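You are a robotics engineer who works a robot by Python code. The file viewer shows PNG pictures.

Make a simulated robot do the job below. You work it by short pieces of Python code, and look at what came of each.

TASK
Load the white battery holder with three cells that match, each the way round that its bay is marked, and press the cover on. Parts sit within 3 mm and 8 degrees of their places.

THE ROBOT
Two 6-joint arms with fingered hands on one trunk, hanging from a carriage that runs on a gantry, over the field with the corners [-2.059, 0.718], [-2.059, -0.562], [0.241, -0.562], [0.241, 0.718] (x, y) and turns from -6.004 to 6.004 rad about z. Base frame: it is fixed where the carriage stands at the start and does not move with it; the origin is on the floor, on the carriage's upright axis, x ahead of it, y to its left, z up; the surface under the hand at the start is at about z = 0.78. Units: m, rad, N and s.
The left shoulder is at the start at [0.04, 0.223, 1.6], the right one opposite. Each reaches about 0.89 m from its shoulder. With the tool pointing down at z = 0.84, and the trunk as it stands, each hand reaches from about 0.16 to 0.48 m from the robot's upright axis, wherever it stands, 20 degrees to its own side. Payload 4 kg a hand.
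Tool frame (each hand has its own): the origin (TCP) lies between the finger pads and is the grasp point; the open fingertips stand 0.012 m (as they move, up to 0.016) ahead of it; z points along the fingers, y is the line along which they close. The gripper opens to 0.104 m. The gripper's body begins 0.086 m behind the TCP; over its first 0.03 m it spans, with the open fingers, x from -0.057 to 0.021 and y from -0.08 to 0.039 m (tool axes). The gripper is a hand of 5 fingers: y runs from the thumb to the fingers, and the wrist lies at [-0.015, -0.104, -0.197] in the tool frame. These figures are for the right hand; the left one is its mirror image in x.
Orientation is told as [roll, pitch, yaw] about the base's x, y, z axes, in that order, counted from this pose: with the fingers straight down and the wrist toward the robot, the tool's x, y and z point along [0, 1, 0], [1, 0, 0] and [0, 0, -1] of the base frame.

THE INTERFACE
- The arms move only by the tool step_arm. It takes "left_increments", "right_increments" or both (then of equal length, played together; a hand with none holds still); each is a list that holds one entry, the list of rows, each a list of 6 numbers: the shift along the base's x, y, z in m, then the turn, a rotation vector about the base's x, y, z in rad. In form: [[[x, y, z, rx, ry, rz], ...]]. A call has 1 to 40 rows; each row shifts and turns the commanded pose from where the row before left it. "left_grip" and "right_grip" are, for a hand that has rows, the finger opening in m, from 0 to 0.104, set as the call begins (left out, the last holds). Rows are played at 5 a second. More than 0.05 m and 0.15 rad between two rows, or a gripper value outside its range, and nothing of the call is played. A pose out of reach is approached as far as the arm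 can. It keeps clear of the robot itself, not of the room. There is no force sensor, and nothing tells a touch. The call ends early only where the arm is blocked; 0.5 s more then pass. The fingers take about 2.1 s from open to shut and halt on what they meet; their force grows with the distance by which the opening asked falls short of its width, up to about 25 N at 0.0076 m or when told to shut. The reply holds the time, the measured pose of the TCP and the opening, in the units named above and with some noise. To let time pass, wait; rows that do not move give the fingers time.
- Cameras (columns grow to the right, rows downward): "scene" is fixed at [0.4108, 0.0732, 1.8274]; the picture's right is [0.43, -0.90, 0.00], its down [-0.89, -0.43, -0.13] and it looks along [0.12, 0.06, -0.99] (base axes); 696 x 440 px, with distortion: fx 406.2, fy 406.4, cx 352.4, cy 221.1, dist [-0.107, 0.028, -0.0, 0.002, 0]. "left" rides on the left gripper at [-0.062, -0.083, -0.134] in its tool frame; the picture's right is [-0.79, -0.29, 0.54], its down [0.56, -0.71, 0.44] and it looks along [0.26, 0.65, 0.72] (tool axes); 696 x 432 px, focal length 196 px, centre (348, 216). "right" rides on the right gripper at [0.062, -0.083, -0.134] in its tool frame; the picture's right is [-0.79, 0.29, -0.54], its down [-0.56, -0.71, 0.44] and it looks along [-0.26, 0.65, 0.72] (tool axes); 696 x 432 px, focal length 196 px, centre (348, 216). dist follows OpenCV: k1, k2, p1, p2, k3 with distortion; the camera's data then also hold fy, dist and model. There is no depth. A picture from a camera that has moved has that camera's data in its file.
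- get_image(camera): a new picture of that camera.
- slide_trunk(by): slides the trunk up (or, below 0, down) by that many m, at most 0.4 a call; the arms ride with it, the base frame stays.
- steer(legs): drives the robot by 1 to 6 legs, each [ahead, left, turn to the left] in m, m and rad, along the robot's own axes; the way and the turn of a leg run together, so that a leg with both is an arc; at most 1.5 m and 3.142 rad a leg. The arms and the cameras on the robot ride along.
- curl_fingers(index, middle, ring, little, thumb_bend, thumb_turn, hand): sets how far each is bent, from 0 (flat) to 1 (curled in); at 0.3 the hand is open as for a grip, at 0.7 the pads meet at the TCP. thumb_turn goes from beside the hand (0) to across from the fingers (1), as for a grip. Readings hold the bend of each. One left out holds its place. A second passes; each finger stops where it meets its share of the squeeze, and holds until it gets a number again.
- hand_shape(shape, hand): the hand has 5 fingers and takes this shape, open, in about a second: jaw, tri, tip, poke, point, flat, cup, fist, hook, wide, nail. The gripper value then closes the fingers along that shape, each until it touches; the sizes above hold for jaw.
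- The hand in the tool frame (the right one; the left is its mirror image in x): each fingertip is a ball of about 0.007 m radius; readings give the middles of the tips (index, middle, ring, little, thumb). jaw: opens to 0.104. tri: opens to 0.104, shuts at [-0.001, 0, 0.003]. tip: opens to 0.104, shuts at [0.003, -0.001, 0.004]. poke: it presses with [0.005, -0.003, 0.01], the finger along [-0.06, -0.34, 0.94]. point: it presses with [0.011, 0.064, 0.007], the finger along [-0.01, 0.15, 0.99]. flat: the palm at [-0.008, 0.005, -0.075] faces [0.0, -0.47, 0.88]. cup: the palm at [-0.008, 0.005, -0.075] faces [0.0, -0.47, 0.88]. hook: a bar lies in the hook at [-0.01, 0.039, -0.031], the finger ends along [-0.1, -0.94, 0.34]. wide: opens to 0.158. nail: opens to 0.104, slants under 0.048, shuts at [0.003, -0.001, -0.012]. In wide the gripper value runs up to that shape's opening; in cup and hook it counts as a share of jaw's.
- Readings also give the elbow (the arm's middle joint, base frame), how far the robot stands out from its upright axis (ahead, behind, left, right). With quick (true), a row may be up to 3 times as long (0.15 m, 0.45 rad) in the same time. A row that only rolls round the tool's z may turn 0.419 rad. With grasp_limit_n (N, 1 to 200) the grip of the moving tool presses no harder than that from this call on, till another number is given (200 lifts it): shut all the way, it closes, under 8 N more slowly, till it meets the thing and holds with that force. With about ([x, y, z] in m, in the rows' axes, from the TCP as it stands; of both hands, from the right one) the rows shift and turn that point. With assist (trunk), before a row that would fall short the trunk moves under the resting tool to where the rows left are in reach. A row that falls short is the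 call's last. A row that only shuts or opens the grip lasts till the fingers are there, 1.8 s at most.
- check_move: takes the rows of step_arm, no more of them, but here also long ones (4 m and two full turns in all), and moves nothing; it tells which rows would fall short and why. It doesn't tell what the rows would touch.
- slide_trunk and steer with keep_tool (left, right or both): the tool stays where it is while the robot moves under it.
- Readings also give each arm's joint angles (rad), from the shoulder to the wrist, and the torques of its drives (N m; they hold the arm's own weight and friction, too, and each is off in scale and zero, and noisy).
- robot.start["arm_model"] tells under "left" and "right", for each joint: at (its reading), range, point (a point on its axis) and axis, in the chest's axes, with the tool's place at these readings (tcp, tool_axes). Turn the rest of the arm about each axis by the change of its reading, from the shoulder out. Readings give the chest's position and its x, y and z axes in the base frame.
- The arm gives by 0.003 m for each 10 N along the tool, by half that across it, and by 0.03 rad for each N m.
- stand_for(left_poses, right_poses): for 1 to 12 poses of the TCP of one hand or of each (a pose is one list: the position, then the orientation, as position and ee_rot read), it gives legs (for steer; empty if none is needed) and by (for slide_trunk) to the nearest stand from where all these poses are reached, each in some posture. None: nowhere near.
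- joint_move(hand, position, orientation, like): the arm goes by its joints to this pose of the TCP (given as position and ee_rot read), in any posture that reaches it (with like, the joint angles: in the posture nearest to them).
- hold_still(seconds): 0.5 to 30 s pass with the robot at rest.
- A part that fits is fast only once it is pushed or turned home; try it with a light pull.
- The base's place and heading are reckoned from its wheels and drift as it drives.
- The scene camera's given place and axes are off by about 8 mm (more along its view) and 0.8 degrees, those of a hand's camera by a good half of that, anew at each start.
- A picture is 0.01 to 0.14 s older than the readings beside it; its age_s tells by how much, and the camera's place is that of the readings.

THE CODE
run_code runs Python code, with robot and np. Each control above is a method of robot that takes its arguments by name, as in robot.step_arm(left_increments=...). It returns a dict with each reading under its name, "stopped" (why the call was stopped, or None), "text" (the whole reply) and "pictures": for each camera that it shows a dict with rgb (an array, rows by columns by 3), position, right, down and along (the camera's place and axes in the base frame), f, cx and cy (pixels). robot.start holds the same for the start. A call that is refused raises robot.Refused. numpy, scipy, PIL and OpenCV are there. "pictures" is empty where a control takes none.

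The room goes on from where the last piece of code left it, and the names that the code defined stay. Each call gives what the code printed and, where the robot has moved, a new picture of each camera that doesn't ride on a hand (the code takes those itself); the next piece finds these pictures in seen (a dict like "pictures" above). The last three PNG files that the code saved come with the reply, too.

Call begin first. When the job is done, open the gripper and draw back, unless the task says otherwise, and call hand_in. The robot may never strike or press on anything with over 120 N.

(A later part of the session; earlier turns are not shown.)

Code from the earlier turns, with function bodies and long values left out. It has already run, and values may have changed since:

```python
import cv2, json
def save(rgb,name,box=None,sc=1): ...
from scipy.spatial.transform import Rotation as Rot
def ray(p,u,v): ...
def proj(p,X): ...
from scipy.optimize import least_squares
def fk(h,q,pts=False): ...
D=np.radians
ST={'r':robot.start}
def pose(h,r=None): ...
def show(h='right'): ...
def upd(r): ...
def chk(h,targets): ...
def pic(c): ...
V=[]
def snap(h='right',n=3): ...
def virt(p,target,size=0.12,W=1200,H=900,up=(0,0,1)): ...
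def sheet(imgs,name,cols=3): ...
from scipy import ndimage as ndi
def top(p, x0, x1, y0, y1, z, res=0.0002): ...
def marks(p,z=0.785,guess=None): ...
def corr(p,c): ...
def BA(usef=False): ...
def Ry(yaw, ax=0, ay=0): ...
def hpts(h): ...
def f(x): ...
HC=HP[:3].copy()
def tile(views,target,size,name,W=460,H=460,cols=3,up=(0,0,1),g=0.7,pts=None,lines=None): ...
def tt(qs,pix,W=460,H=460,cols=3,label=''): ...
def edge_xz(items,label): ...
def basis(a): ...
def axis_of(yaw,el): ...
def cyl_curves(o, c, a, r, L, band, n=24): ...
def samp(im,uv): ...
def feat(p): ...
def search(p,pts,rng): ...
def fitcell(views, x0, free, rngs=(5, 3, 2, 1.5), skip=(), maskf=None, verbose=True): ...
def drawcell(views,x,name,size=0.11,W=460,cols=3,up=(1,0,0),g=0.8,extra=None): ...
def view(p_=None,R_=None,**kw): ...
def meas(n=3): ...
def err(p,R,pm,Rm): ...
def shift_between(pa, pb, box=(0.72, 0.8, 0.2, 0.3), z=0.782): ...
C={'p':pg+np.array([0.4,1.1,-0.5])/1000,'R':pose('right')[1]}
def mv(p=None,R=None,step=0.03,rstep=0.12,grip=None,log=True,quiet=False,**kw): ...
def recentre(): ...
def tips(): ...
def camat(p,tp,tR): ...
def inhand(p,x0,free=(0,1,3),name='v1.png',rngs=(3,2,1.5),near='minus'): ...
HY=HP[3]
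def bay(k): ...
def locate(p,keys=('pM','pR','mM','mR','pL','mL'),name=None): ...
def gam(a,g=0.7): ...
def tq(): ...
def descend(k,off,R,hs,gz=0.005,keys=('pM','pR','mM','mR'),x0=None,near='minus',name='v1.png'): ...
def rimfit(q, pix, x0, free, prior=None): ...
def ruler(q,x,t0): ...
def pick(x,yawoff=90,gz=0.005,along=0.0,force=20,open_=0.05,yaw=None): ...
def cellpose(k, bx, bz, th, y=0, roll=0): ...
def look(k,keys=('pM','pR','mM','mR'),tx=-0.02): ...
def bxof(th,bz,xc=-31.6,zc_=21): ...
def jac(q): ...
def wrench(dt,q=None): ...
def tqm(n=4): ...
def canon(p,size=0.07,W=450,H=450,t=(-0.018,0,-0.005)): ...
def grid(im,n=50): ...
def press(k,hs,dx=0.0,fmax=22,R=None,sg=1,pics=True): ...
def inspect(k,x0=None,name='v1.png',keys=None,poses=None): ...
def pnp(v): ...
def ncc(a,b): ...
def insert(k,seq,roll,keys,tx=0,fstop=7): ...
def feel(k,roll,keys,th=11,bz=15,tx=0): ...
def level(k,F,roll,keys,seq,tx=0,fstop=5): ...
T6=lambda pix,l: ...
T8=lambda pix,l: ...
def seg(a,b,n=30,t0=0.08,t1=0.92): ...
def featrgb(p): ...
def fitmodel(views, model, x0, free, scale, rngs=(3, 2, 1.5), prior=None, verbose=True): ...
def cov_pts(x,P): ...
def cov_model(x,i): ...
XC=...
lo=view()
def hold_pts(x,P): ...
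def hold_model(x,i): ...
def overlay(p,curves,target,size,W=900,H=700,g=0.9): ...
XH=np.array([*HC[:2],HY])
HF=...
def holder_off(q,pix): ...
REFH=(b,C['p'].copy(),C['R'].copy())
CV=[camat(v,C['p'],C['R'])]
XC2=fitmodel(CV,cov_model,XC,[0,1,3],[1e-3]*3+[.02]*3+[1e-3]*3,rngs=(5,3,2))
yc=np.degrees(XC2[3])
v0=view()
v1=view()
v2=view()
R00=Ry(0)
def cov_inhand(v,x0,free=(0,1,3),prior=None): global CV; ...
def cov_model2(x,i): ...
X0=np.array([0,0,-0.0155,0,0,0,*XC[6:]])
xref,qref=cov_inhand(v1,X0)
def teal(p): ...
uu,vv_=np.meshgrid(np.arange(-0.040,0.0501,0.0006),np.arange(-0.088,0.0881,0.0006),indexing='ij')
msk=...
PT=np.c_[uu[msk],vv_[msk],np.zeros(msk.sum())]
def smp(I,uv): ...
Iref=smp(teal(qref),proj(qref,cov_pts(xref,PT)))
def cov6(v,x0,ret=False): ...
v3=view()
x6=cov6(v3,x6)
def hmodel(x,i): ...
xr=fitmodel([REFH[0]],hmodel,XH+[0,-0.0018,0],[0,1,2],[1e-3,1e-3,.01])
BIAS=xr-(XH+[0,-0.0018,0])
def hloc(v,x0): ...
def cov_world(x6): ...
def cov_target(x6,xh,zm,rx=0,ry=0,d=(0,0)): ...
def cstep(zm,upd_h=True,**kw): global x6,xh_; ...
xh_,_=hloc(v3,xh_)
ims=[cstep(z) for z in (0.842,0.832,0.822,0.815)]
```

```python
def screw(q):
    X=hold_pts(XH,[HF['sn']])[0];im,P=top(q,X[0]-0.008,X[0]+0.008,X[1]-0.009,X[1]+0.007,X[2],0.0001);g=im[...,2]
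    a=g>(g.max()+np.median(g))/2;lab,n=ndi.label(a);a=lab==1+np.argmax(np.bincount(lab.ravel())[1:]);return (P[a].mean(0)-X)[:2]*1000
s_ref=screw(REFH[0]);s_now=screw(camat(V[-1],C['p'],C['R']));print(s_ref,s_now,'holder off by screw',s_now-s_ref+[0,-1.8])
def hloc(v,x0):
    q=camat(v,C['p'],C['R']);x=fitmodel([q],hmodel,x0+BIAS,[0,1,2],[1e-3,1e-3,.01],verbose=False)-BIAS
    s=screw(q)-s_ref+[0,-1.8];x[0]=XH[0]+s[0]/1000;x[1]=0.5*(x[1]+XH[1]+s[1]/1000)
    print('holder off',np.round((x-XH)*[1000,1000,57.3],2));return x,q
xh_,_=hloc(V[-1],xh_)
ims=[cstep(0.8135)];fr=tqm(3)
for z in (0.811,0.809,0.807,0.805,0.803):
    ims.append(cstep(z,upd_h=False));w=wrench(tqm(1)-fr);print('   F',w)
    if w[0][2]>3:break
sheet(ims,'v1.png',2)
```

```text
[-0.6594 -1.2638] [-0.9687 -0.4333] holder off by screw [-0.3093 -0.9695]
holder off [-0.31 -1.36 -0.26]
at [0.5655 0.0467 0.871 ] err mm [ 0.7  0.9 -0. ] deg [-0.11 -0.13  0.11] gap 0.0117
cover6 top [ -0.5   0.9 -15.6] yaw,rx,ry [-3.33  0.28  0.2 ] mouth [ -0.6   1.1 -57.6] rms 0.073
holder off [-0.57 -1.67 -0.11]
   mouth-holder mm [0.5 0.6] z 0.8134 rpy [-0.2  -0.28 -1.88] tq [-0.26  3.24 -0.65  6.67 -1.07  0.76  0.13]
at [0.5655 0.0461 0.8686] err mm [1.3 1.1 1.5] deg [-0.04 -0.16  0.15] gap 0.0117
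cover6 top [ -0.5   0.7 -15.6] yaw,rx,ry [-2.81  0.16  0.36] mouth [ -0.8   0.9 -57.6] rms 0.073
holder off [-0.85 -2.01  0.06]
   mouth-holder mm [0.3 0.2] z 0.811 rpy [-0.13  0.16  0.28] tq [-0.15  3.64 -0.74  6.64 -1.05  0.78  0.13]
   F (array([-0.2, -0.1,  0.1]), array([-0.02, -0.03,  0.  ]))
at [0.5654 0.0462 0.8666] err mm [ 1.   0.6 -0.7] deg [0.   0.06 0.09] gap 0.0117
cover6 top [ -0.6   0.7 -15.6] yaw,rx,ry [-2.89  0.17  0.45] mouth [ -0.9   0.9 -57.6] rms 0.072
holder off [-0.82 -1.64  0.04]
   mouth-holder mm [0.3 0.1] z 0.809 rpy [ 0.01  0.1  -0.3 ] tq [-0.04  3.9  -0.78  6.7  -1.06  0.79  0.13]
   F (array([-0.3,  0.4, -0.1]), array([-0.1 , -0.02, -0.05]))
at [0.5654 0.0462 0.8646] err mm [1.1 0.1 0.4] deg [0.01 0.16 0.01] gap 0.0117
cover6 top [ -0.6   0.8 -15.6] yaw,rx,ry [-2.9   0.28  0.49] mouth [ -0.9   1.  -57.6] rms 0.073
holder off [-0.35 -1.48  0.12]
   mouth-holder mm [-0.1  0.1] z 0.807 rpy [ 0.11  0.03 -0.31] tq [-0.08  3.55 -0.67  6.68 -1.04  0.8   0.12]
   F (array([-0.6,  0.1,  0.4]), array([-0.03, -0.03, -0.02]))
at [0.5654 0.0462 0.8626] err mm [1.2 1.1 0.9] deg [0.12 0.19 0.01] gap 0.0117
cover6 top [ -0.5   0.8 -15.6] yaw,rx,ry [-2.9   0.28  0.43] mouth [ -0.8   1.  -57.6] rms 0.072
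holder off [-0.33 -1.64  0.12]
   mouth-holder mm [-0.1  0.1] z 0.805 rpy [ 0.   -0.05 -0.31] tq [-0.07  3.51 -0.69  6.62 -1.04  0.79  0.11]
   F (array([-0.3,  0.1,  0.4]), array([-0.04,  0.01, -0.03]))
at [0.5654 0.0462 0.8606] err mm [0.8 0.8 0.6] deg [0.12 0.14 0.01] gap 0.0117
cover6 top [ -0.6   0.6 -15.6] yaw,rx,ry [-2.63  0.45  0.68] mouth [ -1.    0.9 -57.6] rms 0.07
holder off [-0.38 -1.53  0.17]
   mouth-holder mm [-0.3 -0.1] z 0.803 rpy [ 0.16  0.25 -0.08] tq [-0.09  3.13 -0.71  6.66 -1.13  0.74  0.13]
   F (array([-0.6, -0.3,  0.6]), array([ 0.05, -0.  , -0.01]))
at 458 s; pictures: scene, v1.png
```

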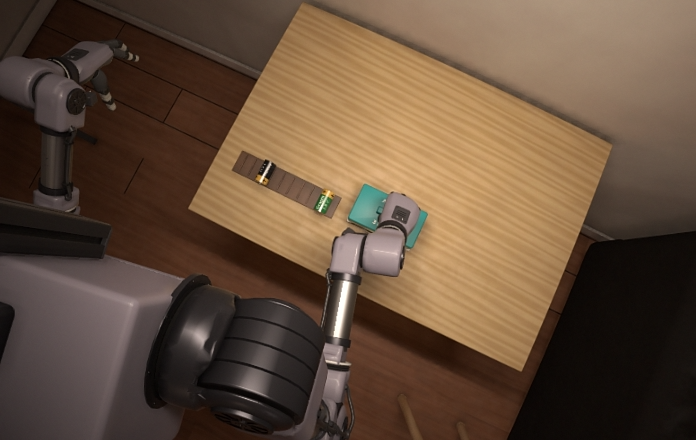

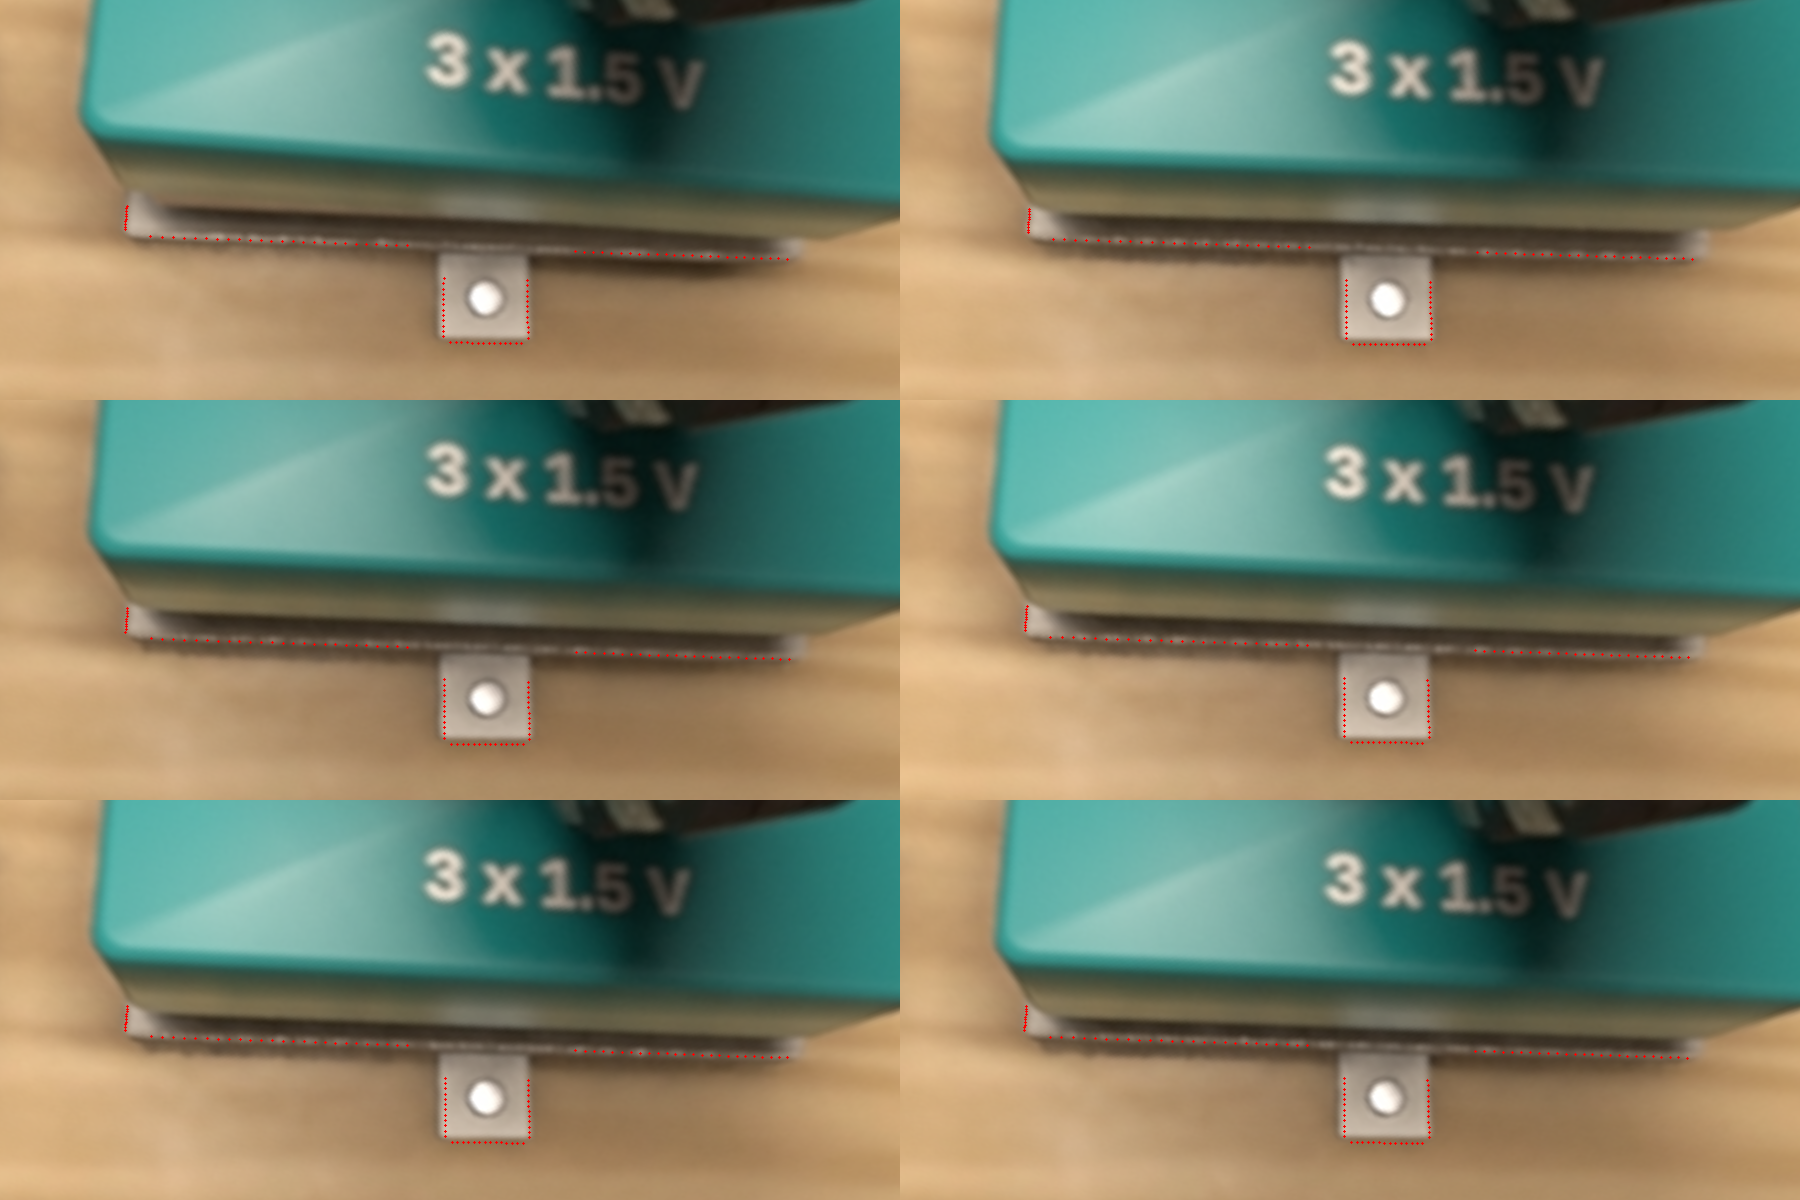

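```python
ims=[]
for i in range(8):
    mv(C['p']-[0,0,0.002],step=0.002,log=False);v=view();x6=cov6(v,x6);w=wrench(tqm(1)-fr)
    m,_=cov_world(x6);print('   commanded mouth z',round(m[2],4),'F',w[0]);ims.append(virt(camat(v,C['p'],C['R']),HC+[-0.04,0.01,0],0.22,900,400,(1,0,0))['rgb'])
    if w[0][2]>14:break
sheet(ims[-6:],'v1.png',2);tips()
```

```text
at [0.5654 0.0462 0.8586] err mm [ 1.6  1.5 -0.4] deg [0.12 0.19 0.01] gap 0.0117
cover6 top [ -0.6   0.4 -15.6] yaw,rx,ry [-2.63 -0.1   1.1 ] mouth [ -1.4   0.4 -57.6] rms 0.074
   commanded mouth z 0.801 F [-0.7  0.   0.6]
at [0.5654 0.0462 0.8566] err mm [1.6 1.5 0.4] deg [0.01 0.19 0.01] gap 0.0117
cover6 top [ -0.6   0.5 -15.6] yaw,rx,ry [-2.68  0.1   0.85] mouth [ -1.2   0.6 -57.6] rms 0.072
   commanded mouth z 0.799 F [-0.7  0.3  0.5]
at [0.5654 0.0462 0.8546] err mm [0.7 0.8 1.8] deg [0.12 0.14 0.01] gap 0.0117
cover6 top [ -0.6   0.6 -15.6] yaw,rx,ry [-2.73  0.1   0.68] mouth [ -1.1   0.7 -57.6] rms 0.072
   commanded mouth z 0.797 F [-0.5 -0.1  0.6]
at [0.5654 0.0462 0.8526] err mm [-0.4  1.3  0.7] deg [0.12 0.14 0.01] gap 0.0117
cover6 top [ -0.6   0.6 -15.6] yaw,rx,ry [-2.76  0.26  0.67] mouth [ -1.1   0.8 -57.6] rms 0.071
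   commanded mouth z 0.795 F [-0.8  0.3  0.8]
at [0.5654 0.0462 0.8506] err mm [-0.  -0.1  0.5] deg [0.12 0.14 0.01] gap 0.0118
cover6 top [ -0.5   0.6 -15.4] yaw,rx,ry [-2.91  0.05 -0.04] mouth [ -0.5   0.6 -57.4] rms 0.071
   commanded mouth z 0.7932 F [-1.7  0.1  4.1]
at [0.5654 0.0462 0.8486] err mm [-0.  -0.   2.4] deg [0.01 0.13 0.01] gap 0.0118
cover6 top [ -0.8   0.6 -15.1] yaw,rx,ry [-2.91  0.08 -0.06] mouth [ -0.8   0.6 -57.1] rms 0.07
   commanded mouth z 0.7916 F [-3.8  0.1  7.5]
at [0.5654 0.0462 0.8466] err mm [0.3 0.7 3.3] deg [0.01 0.13 0.01] gap 0.0119
cover6 top [ -1.4   0.5 -14.6] yaw,rx,ry [-2.91  0.09 -0.06] mouth [ -1.3   0.6 -56.6] rms 0.072
   commanded mouth z 0.79 F [-5.4 -0.1 12.5]
at [0.5654 0.0462 0.8446] err mm [0.3 0.6 5.1] deg [ 0.13 -0.03  0.01] gap 0.012
cover6 top [ -1.4   0.6 -14.5] yaw,rx,ry [-2.92  0.07  0.01] mouth [ -1.4   0.6 -56.5] rms 0.072
   commanded mouth z 0.7882 F [-5.1  0.8 14.4]
[[5.8, 10.8, 4.0], [-10.6, 10.5, 3.2], [-0.6, -14.5, 3.3]] [0.68, 0.69, 1.0, 1.0, 0.65, 1.0]
at 471 s; pictures: scene, v1.png
```

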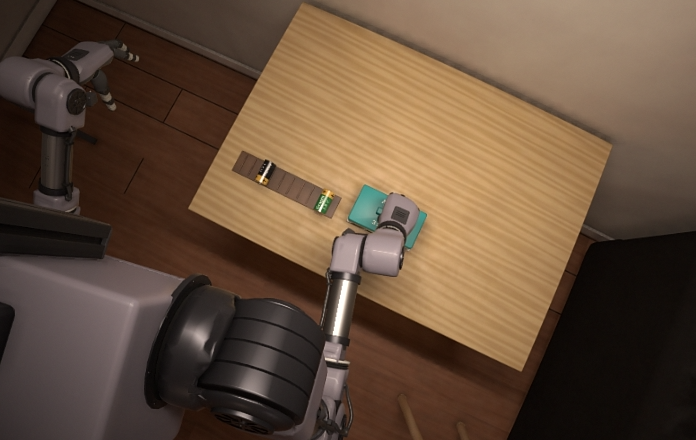

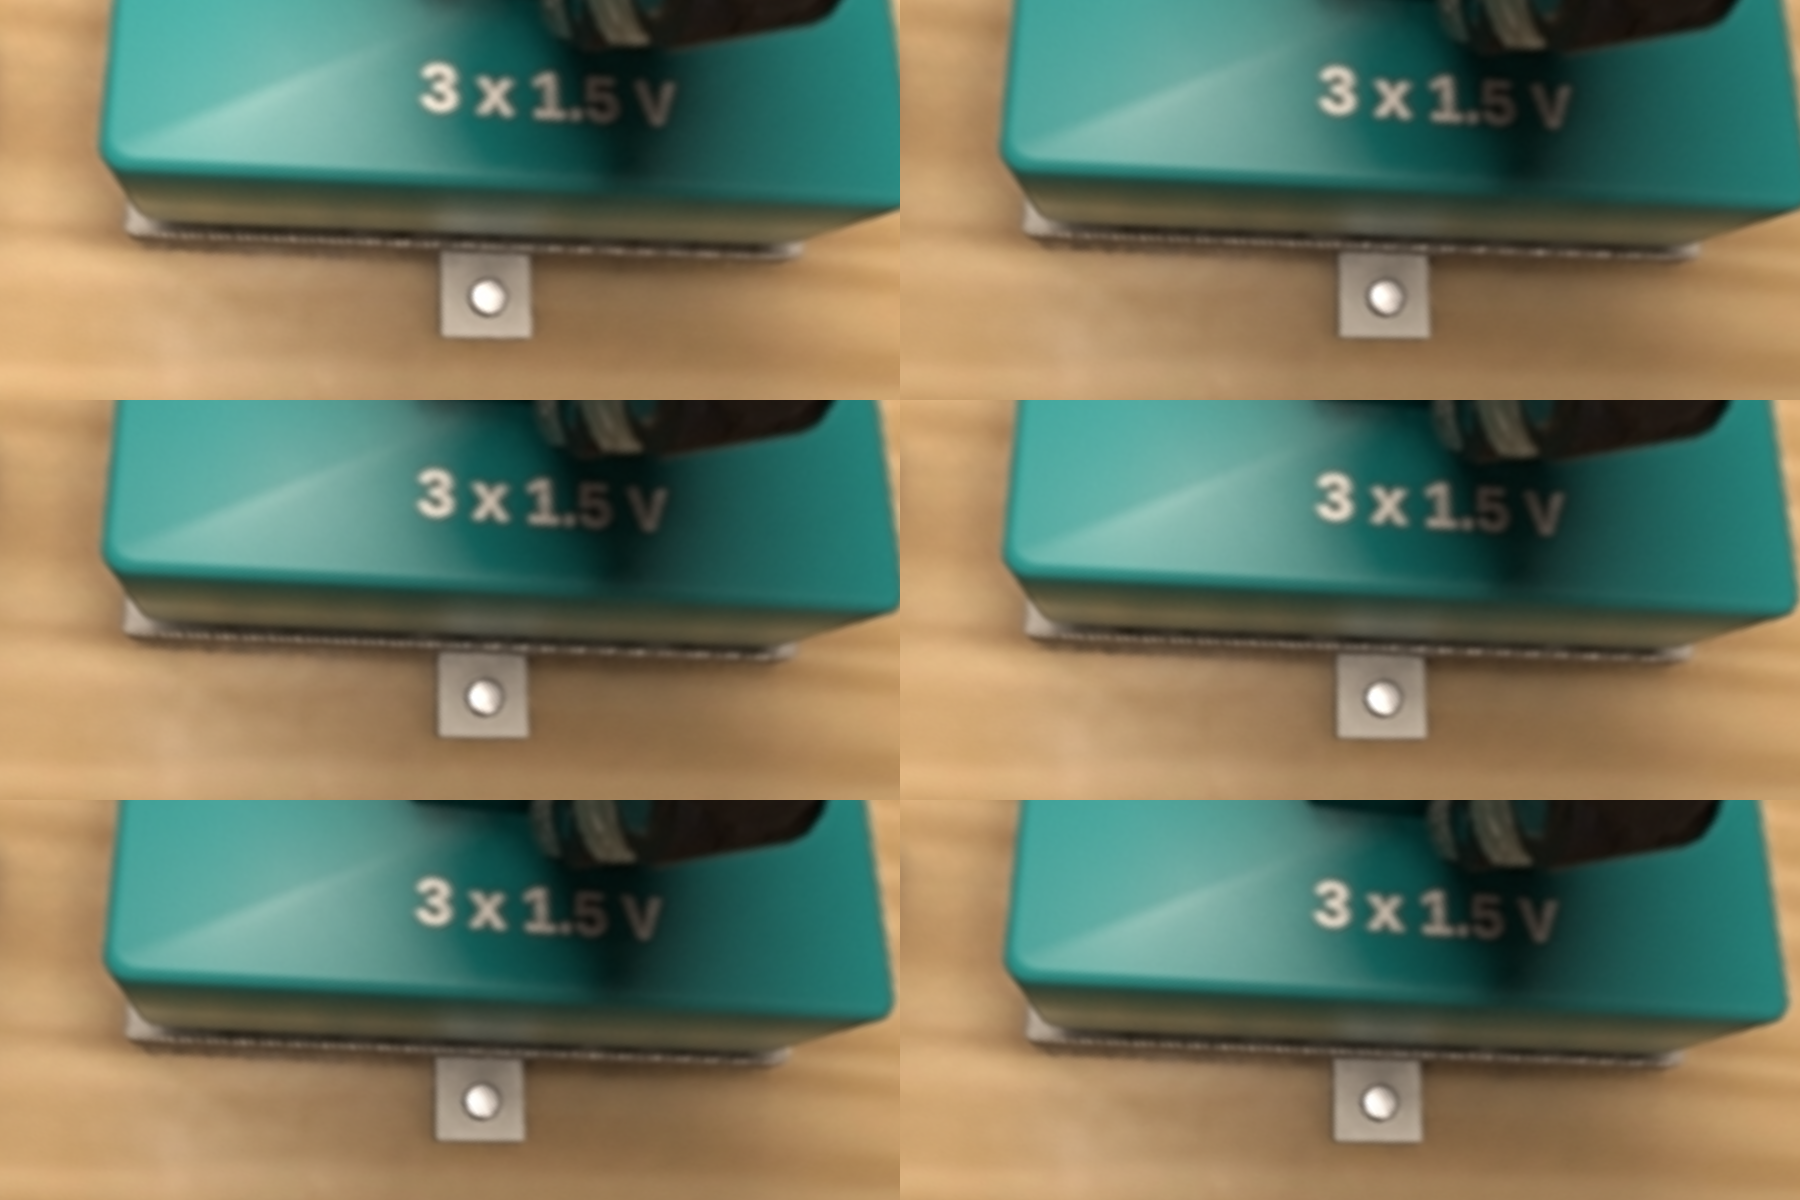

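```python
mv(C['p']+[0,0,0.005],step=0.002,log=False);print(wrench(tqm(1)-fr)[0])
PC=(C['p'].copy(),C['R'].copy())
mv(grip=0.035,log=False);mv(C['p']+[0,0,0.045],step=0.008,log=False)
chk('right',[([0.53,0.02,0.90],Ry(60)),([0.50,0.05,0.88],Ry(80,0,-25))])
mv([0.53,0.02,0.90],Ry(60));mv([0.50,0.07,0.885],Ry(85,0,-25),rstep=0.08);lo1=view();LO=(C['p'].copy(),C['R'].copy());show()
print(lo1['position'])
save(virt(lo1,HC+[-0.045,0,0.01],0.22,1400,700)['rgb'],'v1.png')
```

```text
at [0.5654 0.0462 0.8496] err mm [-0.  -0.8  2.1] deg [0.18 0.14 0.01] gap 0.0115
[-2.6  0.3  5.7]
at [0.5654 0.0462 0.8496] err mm [1.5 0.5 0.4] deg [0.18 0.14 0.01] gap 0.0375
at [0.5654 0.0462 0.8946] err mm [ 1.2 -0.   1.5] deg [0.18 0.14 0.01] gap 0.0375
every row is in reach
right fingertips at the last pose, as now bent (base frame): [[0.498, 0.077, 0.874], [0.513, 0.074, 0.883], [0.498, 0.04, 0.939], [0.509, 0.035, 0.952], [0.497, 0.026, 0.875]]
at [0.53 0.02 0.9 ] err mm [-0.4  1.4  0.5] deg [-0.08 -0.48  0.27] gap 0.0375
at [0.5   0.07  0.885] err mm [-0.1  1.2  0.1] deg [-0.27  0.07  0.31] gap 0.0375
right pos [0.5001 0.0712 0.8852] rpy [-24.9  -1.8  85.8] gap 0.0375 q [-0.83  0.62  0.    2.2   0.97 -0.64 -1.42] chest [0.2122, 0.319, 1.4211]
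[ 0.3868 -0.0085  0.9812]
at 481 s; pictures: scene, v1.png
```

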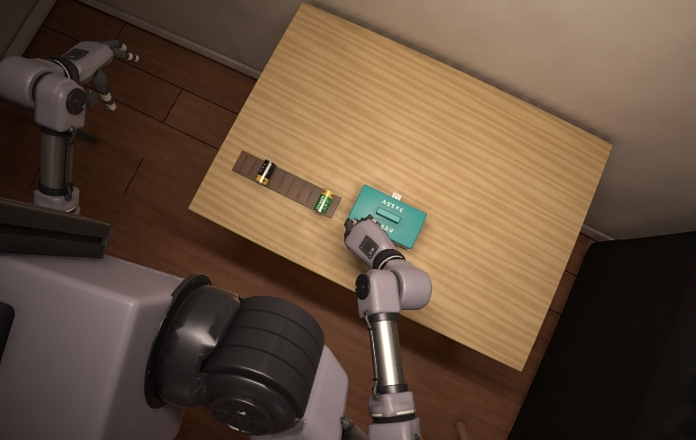

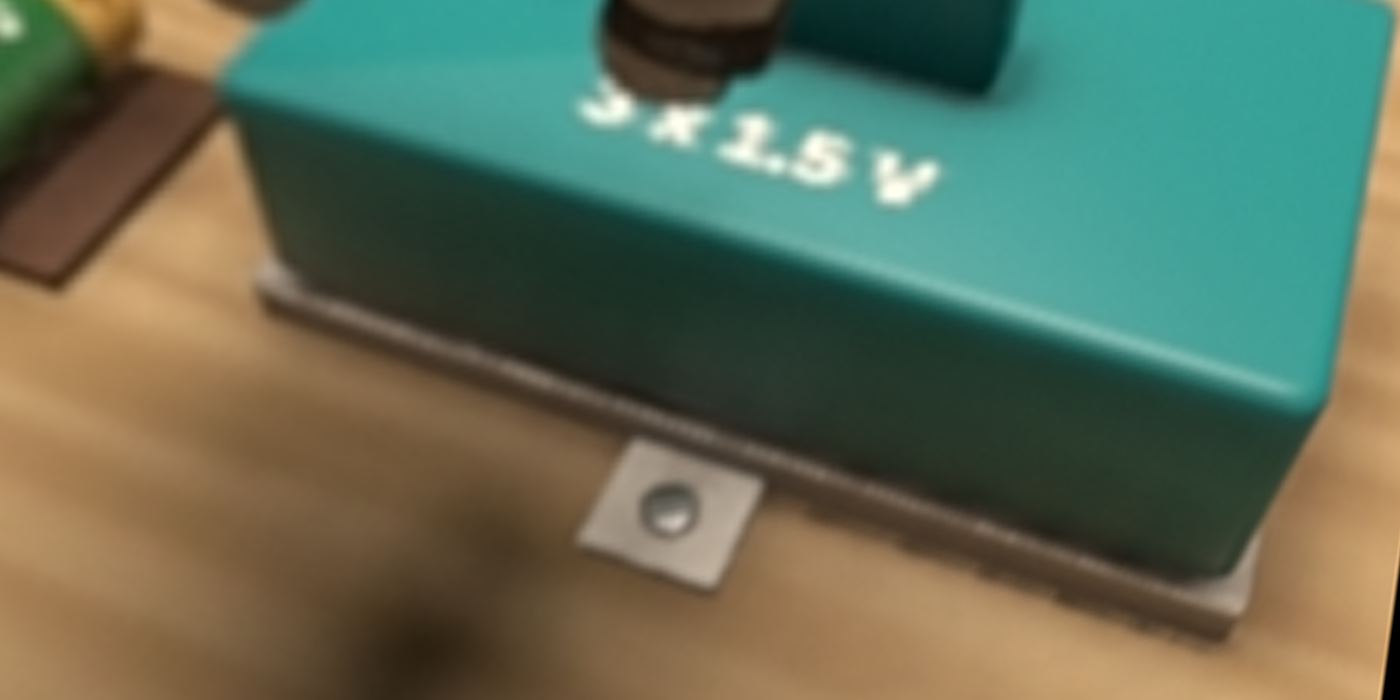

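```python
mv([0.53,0.03,0.91],Ry(50),rstep=0.08)
Rp=Ry(np.degrees(xh_[2])+1.5);xy=PC[0][:2]
mv([*xy,0.90],Rp,grip=0.035,rstep=0.08)
mv([*xy,0.851],step=0.008);fr2=tqm(2)
mv(grip=0.02);mv(grip=0.0,grasp_limit_n=25);upd(robot.hold_still(seconds=0.5));tips()
def fkz(): return fk('right',ST['r']['right_joint angles'])[0][2]+1.4211
x6=np.array([0,0,-0.0145,D(-1.5),0,0,*XC[6:]]);ims=[]
for i in range(14):
    v=view();x6=cov6(v,x6);w=wrench(tqm(1)-fr2)[0];print('   cmd z',round(C['p'][2],4),'top z by reading',round(pose('right')[0][2]+x6[2],4),'by joints',round(fkz()+x6[2],4),'F',w)
    ims.append(virt(camat(v,*pose('right')),HC+[-0.04,0.01,0],0.22,900,400,(1,0,0))['rgb'])
    if w[2]>33:break
    mv(C['p']-[0.0003,0,0.002],step=0.002,log=False,quiet=True)
tips();sheet([ims[0],ims[len(ims)//2],ims[-2],ims[-1]],'v1.png',2)
```

```text
at [0.53 0.03 0.91] err mm [2.3 2.1 0.9] deg [-0.16 -0.01  0.08] gap 0.0375
at [0.5654 0.0462 0.9   ] err mm [0.3 0.4 0.6] deg [-0.01  0.23  0.03] gap 0.0375
at [0.5654 0.0462 0.851 ] err mm [-0.1  0.1  1. ] deg [-0.    0.17  0.15] gap 0.0375
at [0.5654 0.0462 0.851 ] err mm [-0.3  0.1  1.2] deg [-0.    0.17  0.15] gap 0.0238
at [0.5654 0.0462 0.851 ] err mm [-0.4  0.3  0.3] deg [-0.    0.17  0.15] gap 0.0145
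[[6.6, 12.1, 2.0], [-9.6, 11.6, 2.6], [-0.3, -13.3, 1.5]] [0.68, 0.67, 1.0, 1.0, 0.64, 1.0]
cover6 top [ -0.2   0.6 -14.8] yaw,rx,ry [-1.6  -0.07 -0.49] mouth [  0.1   0.5 -56.8] rms 0.071
   cmd z 0.851 top z by reading 0.8365 by joints 0.8378 F [-2.9  0.4 -0.1]
cover6 top [ -0.4   0.7 -14.4] yaw,rx,ry [-1.59 -0.09 -0.44] mouth [ -0.1   0.6 -56.4] rms 0.07
   cmd z 0.849 top z by reading 0.8365 by joints 0.838 F [-4.9  1.4  5.4]
cover6 top [ -0.4   0.6 -14.2] yaw,rx,ry [-1.63 -0.09 -0.31] mouth [ -0.1   0.5 -56.2] rms 0.073
   cmd z 0.847 top z by reading 0.8367 by joints 0.8372 F [-3.7  0.5  7. ]
cover6 top [ -0.5   0.6 -13.8] yaw,rx,ry [-1.61 -0.08 -0.26] mouth [ -0.3   0.6 -55.8] rms 0.072
   cmd z 0.845 top z by reading 0.8368 by joints 0.8375 F [-5.2  0.8 12.2]
cover6 top [ -0.7   0.8 -13.6] yaw,rx,ry [-1.72 -0.17 -0.16] mouth [ -0.6   0.6 -55.6] rms 0.073
   cmd z 0.843 top z by reading 0.838 by joints 0.8367 F [-6.   1.8 17.1]
cover6 top [ -1.    0.7 -13.3] yaw,rx,ry [-1.72 -0.15 -0.22] mouth [ -0.9   0.6 -55.3] rms 0.071
   cmd z 0.841 top z by reading 0.838 by joints 0.8368 F [-7.6  1.2 19.6]
cover6 top [ -1.1   0.8 -12.9] yaw,rx,ry [-1.71 -0.15 -0.09] mouth [ -1.1   0.7 -54.9] rms 0.074
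   cmd z 0.839 top z by reading 0.8368 by joints 0.8371 F [-8.3  2.2 24.2]
cover6 top [ -1.3   0.6 -12.2] yaw,rx,ry [-1.71 -0.05 -0.01] mouth [ -1.3   0.5 -54.2] rms 0.074
   cmd z 0.837 top z by reading 0.8373 by joints 0.8373 F [-9.3  0.4 29.2]
cover6 top [ -1.3   0.6 -11.7] yaw,rx,ry [-1.69 -0.04  0.1 ] mouth [ -1.4   0.6 -53.7] rms 0.075
   cmd z 0.835 top z by reading 0.8365 by joints 0.837 F [-8.6  0.8 31.4]
cover6 top [ -1.5   0.6 -10.7] yaw,rx,ry [-1.7  -0.06  0.04] mouth [ -1.5   0.6 -52.7] rms 0.078
   cmd z 0.833 top z by reading 0.8365 by joints 0.8368 F [-9.3  1.3 33.9]
[[6.0, 11.0, 2.1], [-9.8, 9.7, 0.6], [0.7, -13.3, 2.2]] [0.69, 0.7, 1.0, 1.0, 0.63, 1.0]
at 507 s; pictures: scene, v1.png
```

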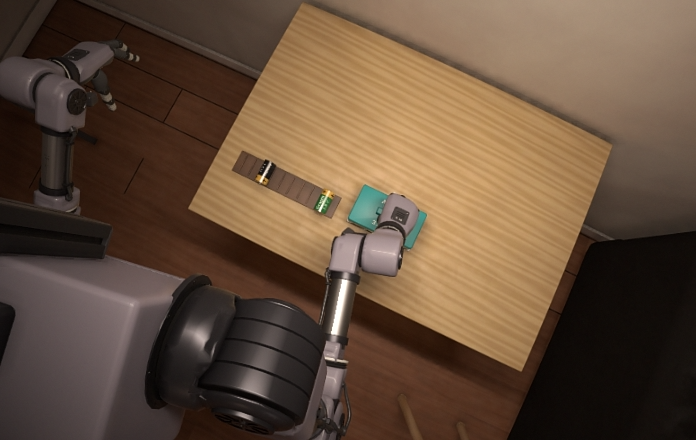

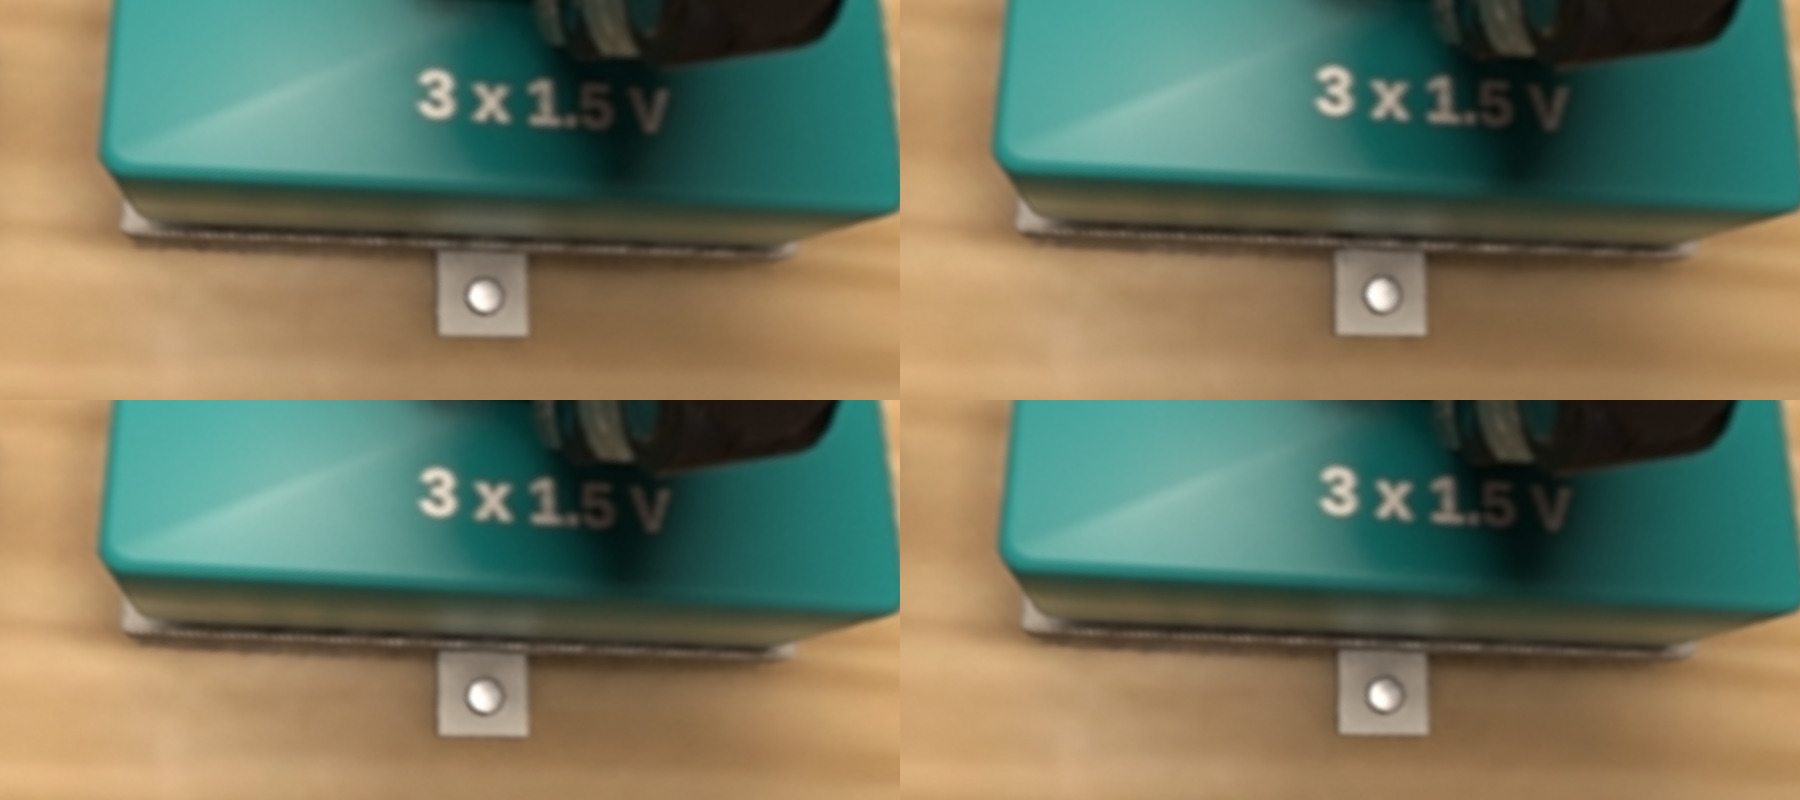

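```python
mv([*xy,0.849],step=0.003,log=False)
for i in range(6):
    v=view();x6=cov6(v,x6);w=wrench(tqm(1)-fr2)[0];print('   cmd z',round(C['p'][2],4),'top z by reading',round(pose('right')[0][2]+x6[2],4),'by joints',round(fkz()+x6[2],4),'F',w)
    if w[2]<-3.5:break
    mv(C['p']+[0,0,0.0012],step=0.002,log=False,quiet=True)
tips();save(virt(camat(v,*pose('right')),HC+[-0.04,0.01,0],0.22,900,400,(1,0,0))['rgb'],'v1.png')
```

```text
at [0.5654 0.0462 0.849 ] err mm [-0.1 -0.4  2.3] deg [-0.    0.06  0.09] gap 0.0138
cover6 top [ -0.8   0.7 -12.8] yaw,rx,ry [-1.58 -0.08 -0.46] mouth [ -0.5   0.6 -54.8] rms 0.071
   cmd z 0.849 top z by reading 0.8385 by joints 0.8372 F [-3.7  1.   1.6]
cover6 top [ -0.8   0.4 -12.9] yaw,rx,ry [-1.65 -0.96  1.59] mouth [ -2.   -0.3 -54.9] rms 0.078
   cmd z 0.8502 top z by reading 0.841 by joints 0.8412 F [-1.2  0.1 -0.4]
cover6 top [ -0.6   0.5 -12.9] yaw,rx,ry [-1.64 -0.63  1.36] mouth [ -1.6   0.1 -54.9] rms 0.079
   cmd z 0.8514 top z by reading 0.8393 by joints 0.84 F [-0.4 -0.1 -1. ]
cover6 top [ -0.6   0.5 -13. ] yaw,rx,ry [-1.69 -0.42  1.12] mouth [ -1.5   0.2 -55. ] rms 0.078
   cmd z 0.8526 top z by reading 0.8399 by joints 0.8412 F [-0.7 -0.5 -0.7]
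cover6 top [ -0.6   0.5 -13. ] yaw,rx,ry [-1.8  -0.23  1.11] mouth [ -1.5   0.4 -55. ] rms 0.076
   cmd z 0.8538 top z by reading 0.8415 by joints 0.8427 F [-0.4 -0.6 -1.4]
cover6 top [ -0.6   0.6 -13. ] yaw,rx,ry [-1.8  -0.05  1.07] mouth [ -1.4   0.6 -55. ] rms 0.074
   cmd z 0.855 top z by reading 0.8436 by joints 0.8439 F [-0.3 -0.4 -1. ]
[[6.6, 11.9, 2.7], [-10.2, 12.7, 1.9], [0.0, -13.1, 2.4]] [0.68, 0.68, 1.0, 1.0, 0.63, 1.0]
at 519 s; pictures: scene, v1.png
```

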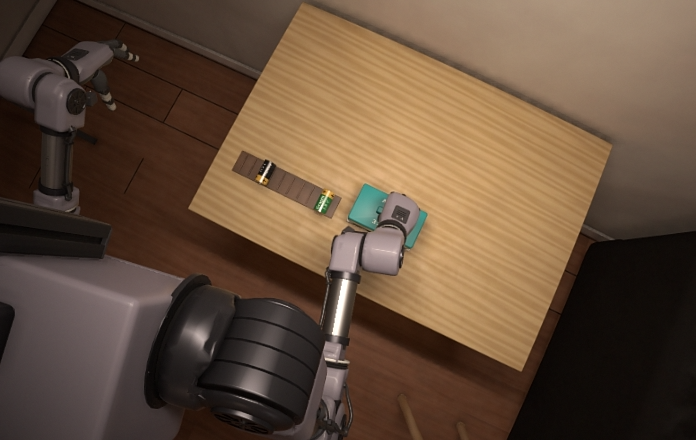

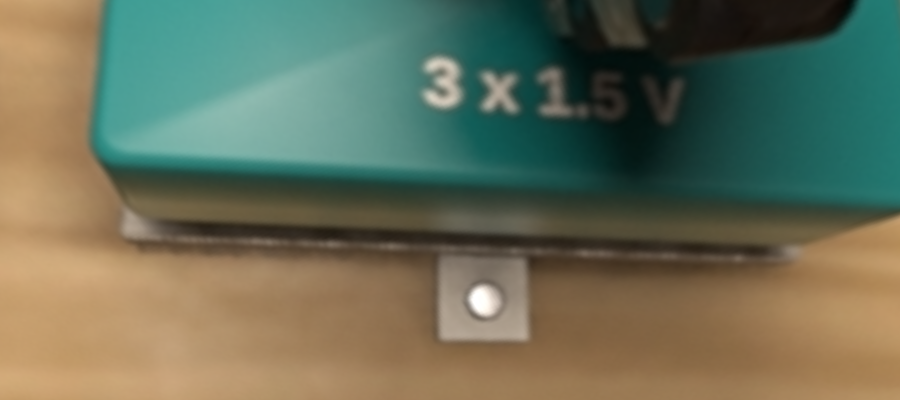

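```python
def zat(q,u,v,xy):
    o,d=ray(q,u,v);t=((np.array(xy)-o[:2])@d[:2])/(d[:2]@d[:2]);X=o+t*d;return np.round(X[2],4),np.round((X[:2]-xy)*1000,1)
ql=virt(lo,HC+[0,0,0.015],0.22,1300,800)
W_=lambda a,b:hold_pts(XH+[0,-0.0008,0],[[a,b,0]])[0][:2]
print('rim top NL',zat(ql,100,582,W_(-0.0425,0.0804)),'rim bottom NL',zat(ql,155,638,W_(-0.0425,0.0804)))
print('ledge top NL',zat(ql,85,663,W_(-0.0495,0.0876)),'ledge bottom',zat(ql,112,697,W_(-0.0495,0.0876)))
print('rim top NR',zat(ql,1163,706,W_(-0.0425,-0.0804)),'rim bottom NR',zat(ql,1125,746,W_(-0.0425,-0.0804)))
q1=virt(lo1,HC+[-0.045,0,0.01],0.22,1400,700)
print('ledge top NR',zat(q1,1246,612,W_(-0.0495,-0.0876)),'ledge bottom NR',zat(q1,1226,641,W_(-0.0495,-0.0876)))
print('cover top NR',zat(q1,1318,418,W_(-0.0465,-0.084)),'cover bottom NR',zat(q1,1226,577,W_(-0.0465,-0.084)))
a_=virt(lo,[HC[0]-0.045,HC[1]+0.07,0.797],0.06,700,600);b_=virt(lo1,[HC[0]-0.047,HC[1]-0.075,0.795],0.06,700,600)
c_=virt(v2,[HC[0]+0.04,HC[1]-0.07,0.80],0.08,700,600);d_=virt(v1,[XC[0],XC[1],0.80],0.2,700,600)
sheet([gam(x['rgb'],0.8) for x in (a_,b_,c_,d_)],'v1.png',2)
```

```text
rim top NL (np.float64(0.8095), array([-1. ,  0.8])) rim bottom NL (np.float64(0.7873), array([ 0., -0.]))
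ledge top NL (np.float64(0.7917), array([-0.5,  0.3])) ledge bottom (np.float64(0.7783), array([-0.9,  0.6]))
rim top NR (np.float64(0.8083), array([0.1, 0.1])) rim bottom NR (np.float64(0.7914), array([0.2, 0.2]))
ledge top NR (np.float64(0.7937), array([-0.1, -0.5])) ledge bottom NR (np.float64(0.7845), array([-0. , -0.2]))
cover top NR (np.float64(0.8355), array([-0.1, -0.7])) cover bottom NR (np.float64(0.7961), array([-0., -0.]))
at 519 s; pictures: v1.png
```

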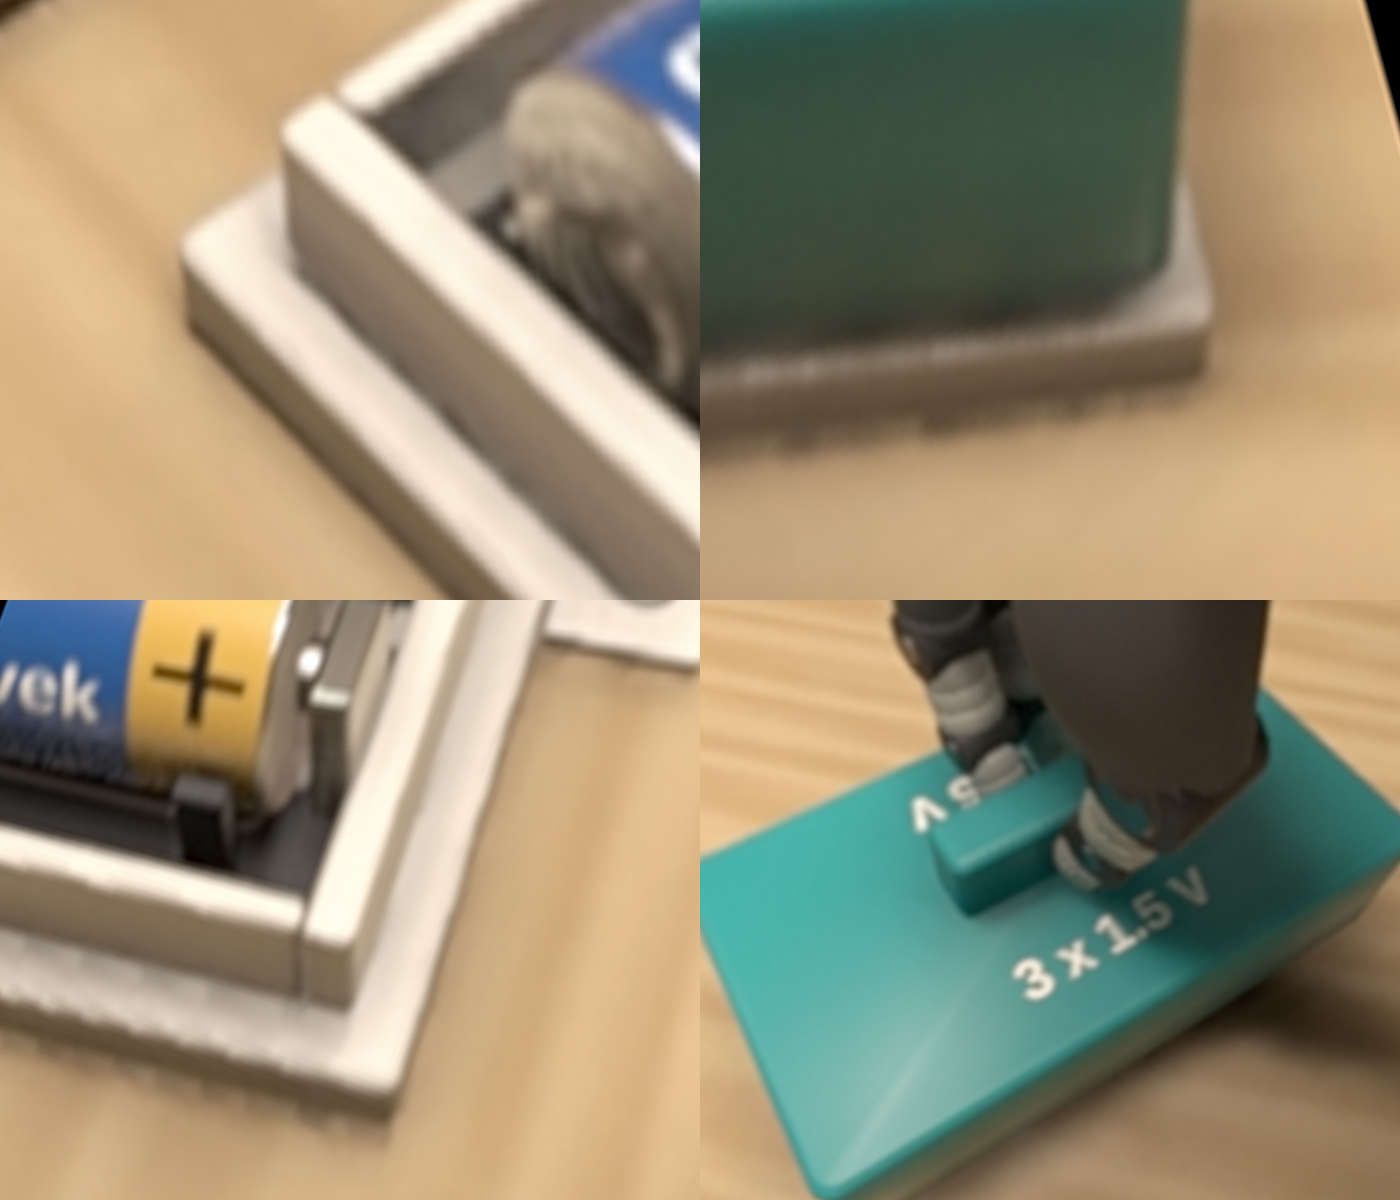

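```python
def rel_pose(v,xc0):
    # holder pose in the hand frame (with free height), then the cover relative to it
    import io,contextlib
    with contextlib.redirect_stdout(io.StringIO()): xc=cov6(v,xc0)
    tp,tR=v['tp'],v['tR'];q=camat(v,tp,tR)
    Rw=tR@R00.T;m=tp+Rw@cov_pts(xc,[[0,0,-0.042]])[0];Rcv=Rw@Rot.from_euler('xyz',[xc[4],xc[5],xc[3]]).as_matrix()
    s=screw(q)-s_ref+[0,-1.8]
    x=fitmodel([q],hmodel,XH+[s[0]/1000,s[1]/1000,0]+BIAS,[0,1,2],[1e-3,1e-3,.01],verbose=False)-BIAS
    return np.round((m[:2]-XH[:2])*1000-s,1),np.round((m[:2]-x[:2])*1000,1),round(m[2],4),np.round(np.degrees(Rot.from_matrix(Rcv).as_euler('xyz')-[0,0,x[2]]),2),xc
xc=np.array([-0.0005,0.0005,-0.0155,D(-2.8),0,0,*XC[6:]])
for i in range(-27,0):
    v=V[i]
    if abs(v['tp'][0]-0.565)>0.01: xc=np.array([0,0,-0.0145,D(-1.5),0,0,*XC[6:]]);print('--');continue
    r=rel_pose(v,xc);xc=r[-1];print(i,'by screw',r[0],'by ledge',r[1],'z',r[2],'rpy',r[3])
```

```text
-27 by screw [-0.1  0.2] by ledge [-1.4  0.3] z 0.8059 rpy [ 0.12  0.14 -0.29]
-26 by screw [-0.3 -0.1] by ledge [-1.8  0.2] z 0.8036 rpy [ 0.29  0.39 -0.08]
-25 by screw [-0.  -0.3] by ledge [-1.7  0. ] z 0.8003 rpy [-0.26  0.86 -0.11]
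-24 by screw [-0.3  0.1] by ledge [-1.8  0.3] z 0.7995 rpy [-0.06  0.56 -0.17]
-23 by screw [-0.8  0.6] by ledge [-2.  -0.2] z 0.7988 rpy [-0.06  0.39 -0.15]
-22 by screw [-0.7 -0.4] by ledge [-1.8  0.1] z 0.7955 rpy [ 0.1   0.38 -0.23]
-21 by screw [ 0.1 -1. ] by ledge [-1.2 -0.1] z 0.7938 rpy [-0.11 -0.33 -0.34]
-20 by screw [-0.  -0.8] by ledge [-1.4 -0. ] z 0.7938 rpy [-0.19 -0.36 -0.34]
-19 by screw [-0.  -0.9] by ledge [-1.3 -0.2] z 0.7933 rpy [-0.18 -0.36 -0.36]
-18 by screw [ 0.1 -1. ] by ledge [-1.3 -0.2] z 0.7932 rpy [-0.13 -0.46 -0.36]
--
-16 by screw [-0.2 -0.6] by ledge [-1.7  0.1] z 0.7945 rpy [-0.07 -0.32 -0.33]
-15 by screw [-0.3 -0.7] by ledge [-1.7  0.1] z 0.7945 rpy [-0.1  -0.27 -0.32]
-14 by screw [-0.1 -0.6] by ledge [-1.8  0.1] z 0.7947 rpy [-0.09 -0.25 -0.37]
-13 by screw [-0.1 -0.5] by ledge [-1.8  0.2] z 0.7947 rpy [-0.2  -0.26 -0.34]
-12 by screw [-0.5 -0.3] by ledge [-1.9  0. ] z 0.796 rpy [-0.28 -0.28 -0.4 ]
-11 by screw [-0.7 -0.3] by ledge [-1.9  0. ] z 0.796 rpy [-0.26 -0.34 -0.36]
-10 by screw [-0.4 -0.4] by ledge [-1.8  0.3] z 0.7948 rpy [-0.26 -0.2  -0.35]
-9 by screw [-0.1 -0.6] by ledge [-1.9  0.3] z 0.7953 rpy [-0.15 -0.36 -0.41]
-8 by screw [-0.3 -0.6] by ledge [-1.9  0.3] z 0.7953 rpy [-0.09 -0.3  -0.36]
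-7 by screw [-0.  -1.1] by ledge [-1.7  0.1] z 0.7945 rpy [-0.11 -0.37 -0.36]
-6 by screw [-0.5 -0.2] by ledge [-2.  -0.3] z 0.7965 rpy [-0.08 -0.4  -0.29]
-5 by screw [-0.4 -0.1] by ledge [-1.8  0.3] z 0.7991 rpy [-1.02  1.76 -0.38]
-4 by screw [-0.1 -0.4] by ledge [-1.7  0.4] z 0.7976 rpy [-0.69  1.53 -0.35]
-3 by screw [-0.2 -0.5] by ledge [-1.7  0.3] z 0.7979 rpy [-0.48  1.18 -0.4 ]
-2 by screw [-0.7 -0.2] by ledge [-1.8  0.3] z 0.7995 rpy [-0.29  1.17 -0.52]
-1 by screw [-0.7 -0.1] by ledge [-1.9  0.5] z 0.8016 rpy [-0.11  1.13 -0.51]
at 519 s; pictures: none, as the robot has not moved
```

```python
def circ(k,xe,h,r=0.0164,n=60):
    th=np.linspace(0,2*np.pi,n,endpoint=False);y={'L':0.05,'M':0,'R':-0.05}[k]
    return np.c_[np.full(n,xe),y+r*np.cos(th),h+r*np.sin(th)]
def pnp_pts(q,items):
    f=lambda e:np.r_[np.concatenate([proj(corr(q,e),hold_pts(XH,[P]))[0]-uv for P,uv in items])/2.0,e[:3]/0.002,e[3:]/0.004]
    r=least_squares(f,np.zeros(6),x_scale=1e-3);print(np.round(r.fun[:-6]*2,1));return corr(q,r.x)
qlc=pnp_pts(ql,[(HF['rfl'],(266,194)),(HF['rnl'],(100,582)),(HF['rnr'],(1163,706)),(HF['lnl'],(85,663))])
def draw(q,sets):
    im=np.ascontiguousarray(q['rgb'].astype(np.uint8))
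    for col,P in sets:
        for uv in proj(q,hold_pts(XH,P)): cv2.circle(im,(int(round(uv[0])),int(round(uv[1]))),1,col,-1)
    return im
sets=[]
for col,h in (((0,255,0),0.0164),((255,0,0),0.0194)):
    sets+=[(col,circ('L',-0.030,h)),(col,circ('M',-0.029,h)),(col,circ('R',-0.030,h)),(col,circ('L',0.029,h)[5:26]),(col,circ('M',0.030,h)[5:26]),(col,circ('R',0.029,h)[5:26])]
save(draw(qlc,sets),'v1.png',None,1.3)
```

```text
[ 3.6 -0.1 -0.3 -1.6 -0.6 -0.9 -2.1  2.6]
at 519 s; pictures: v1.png
```

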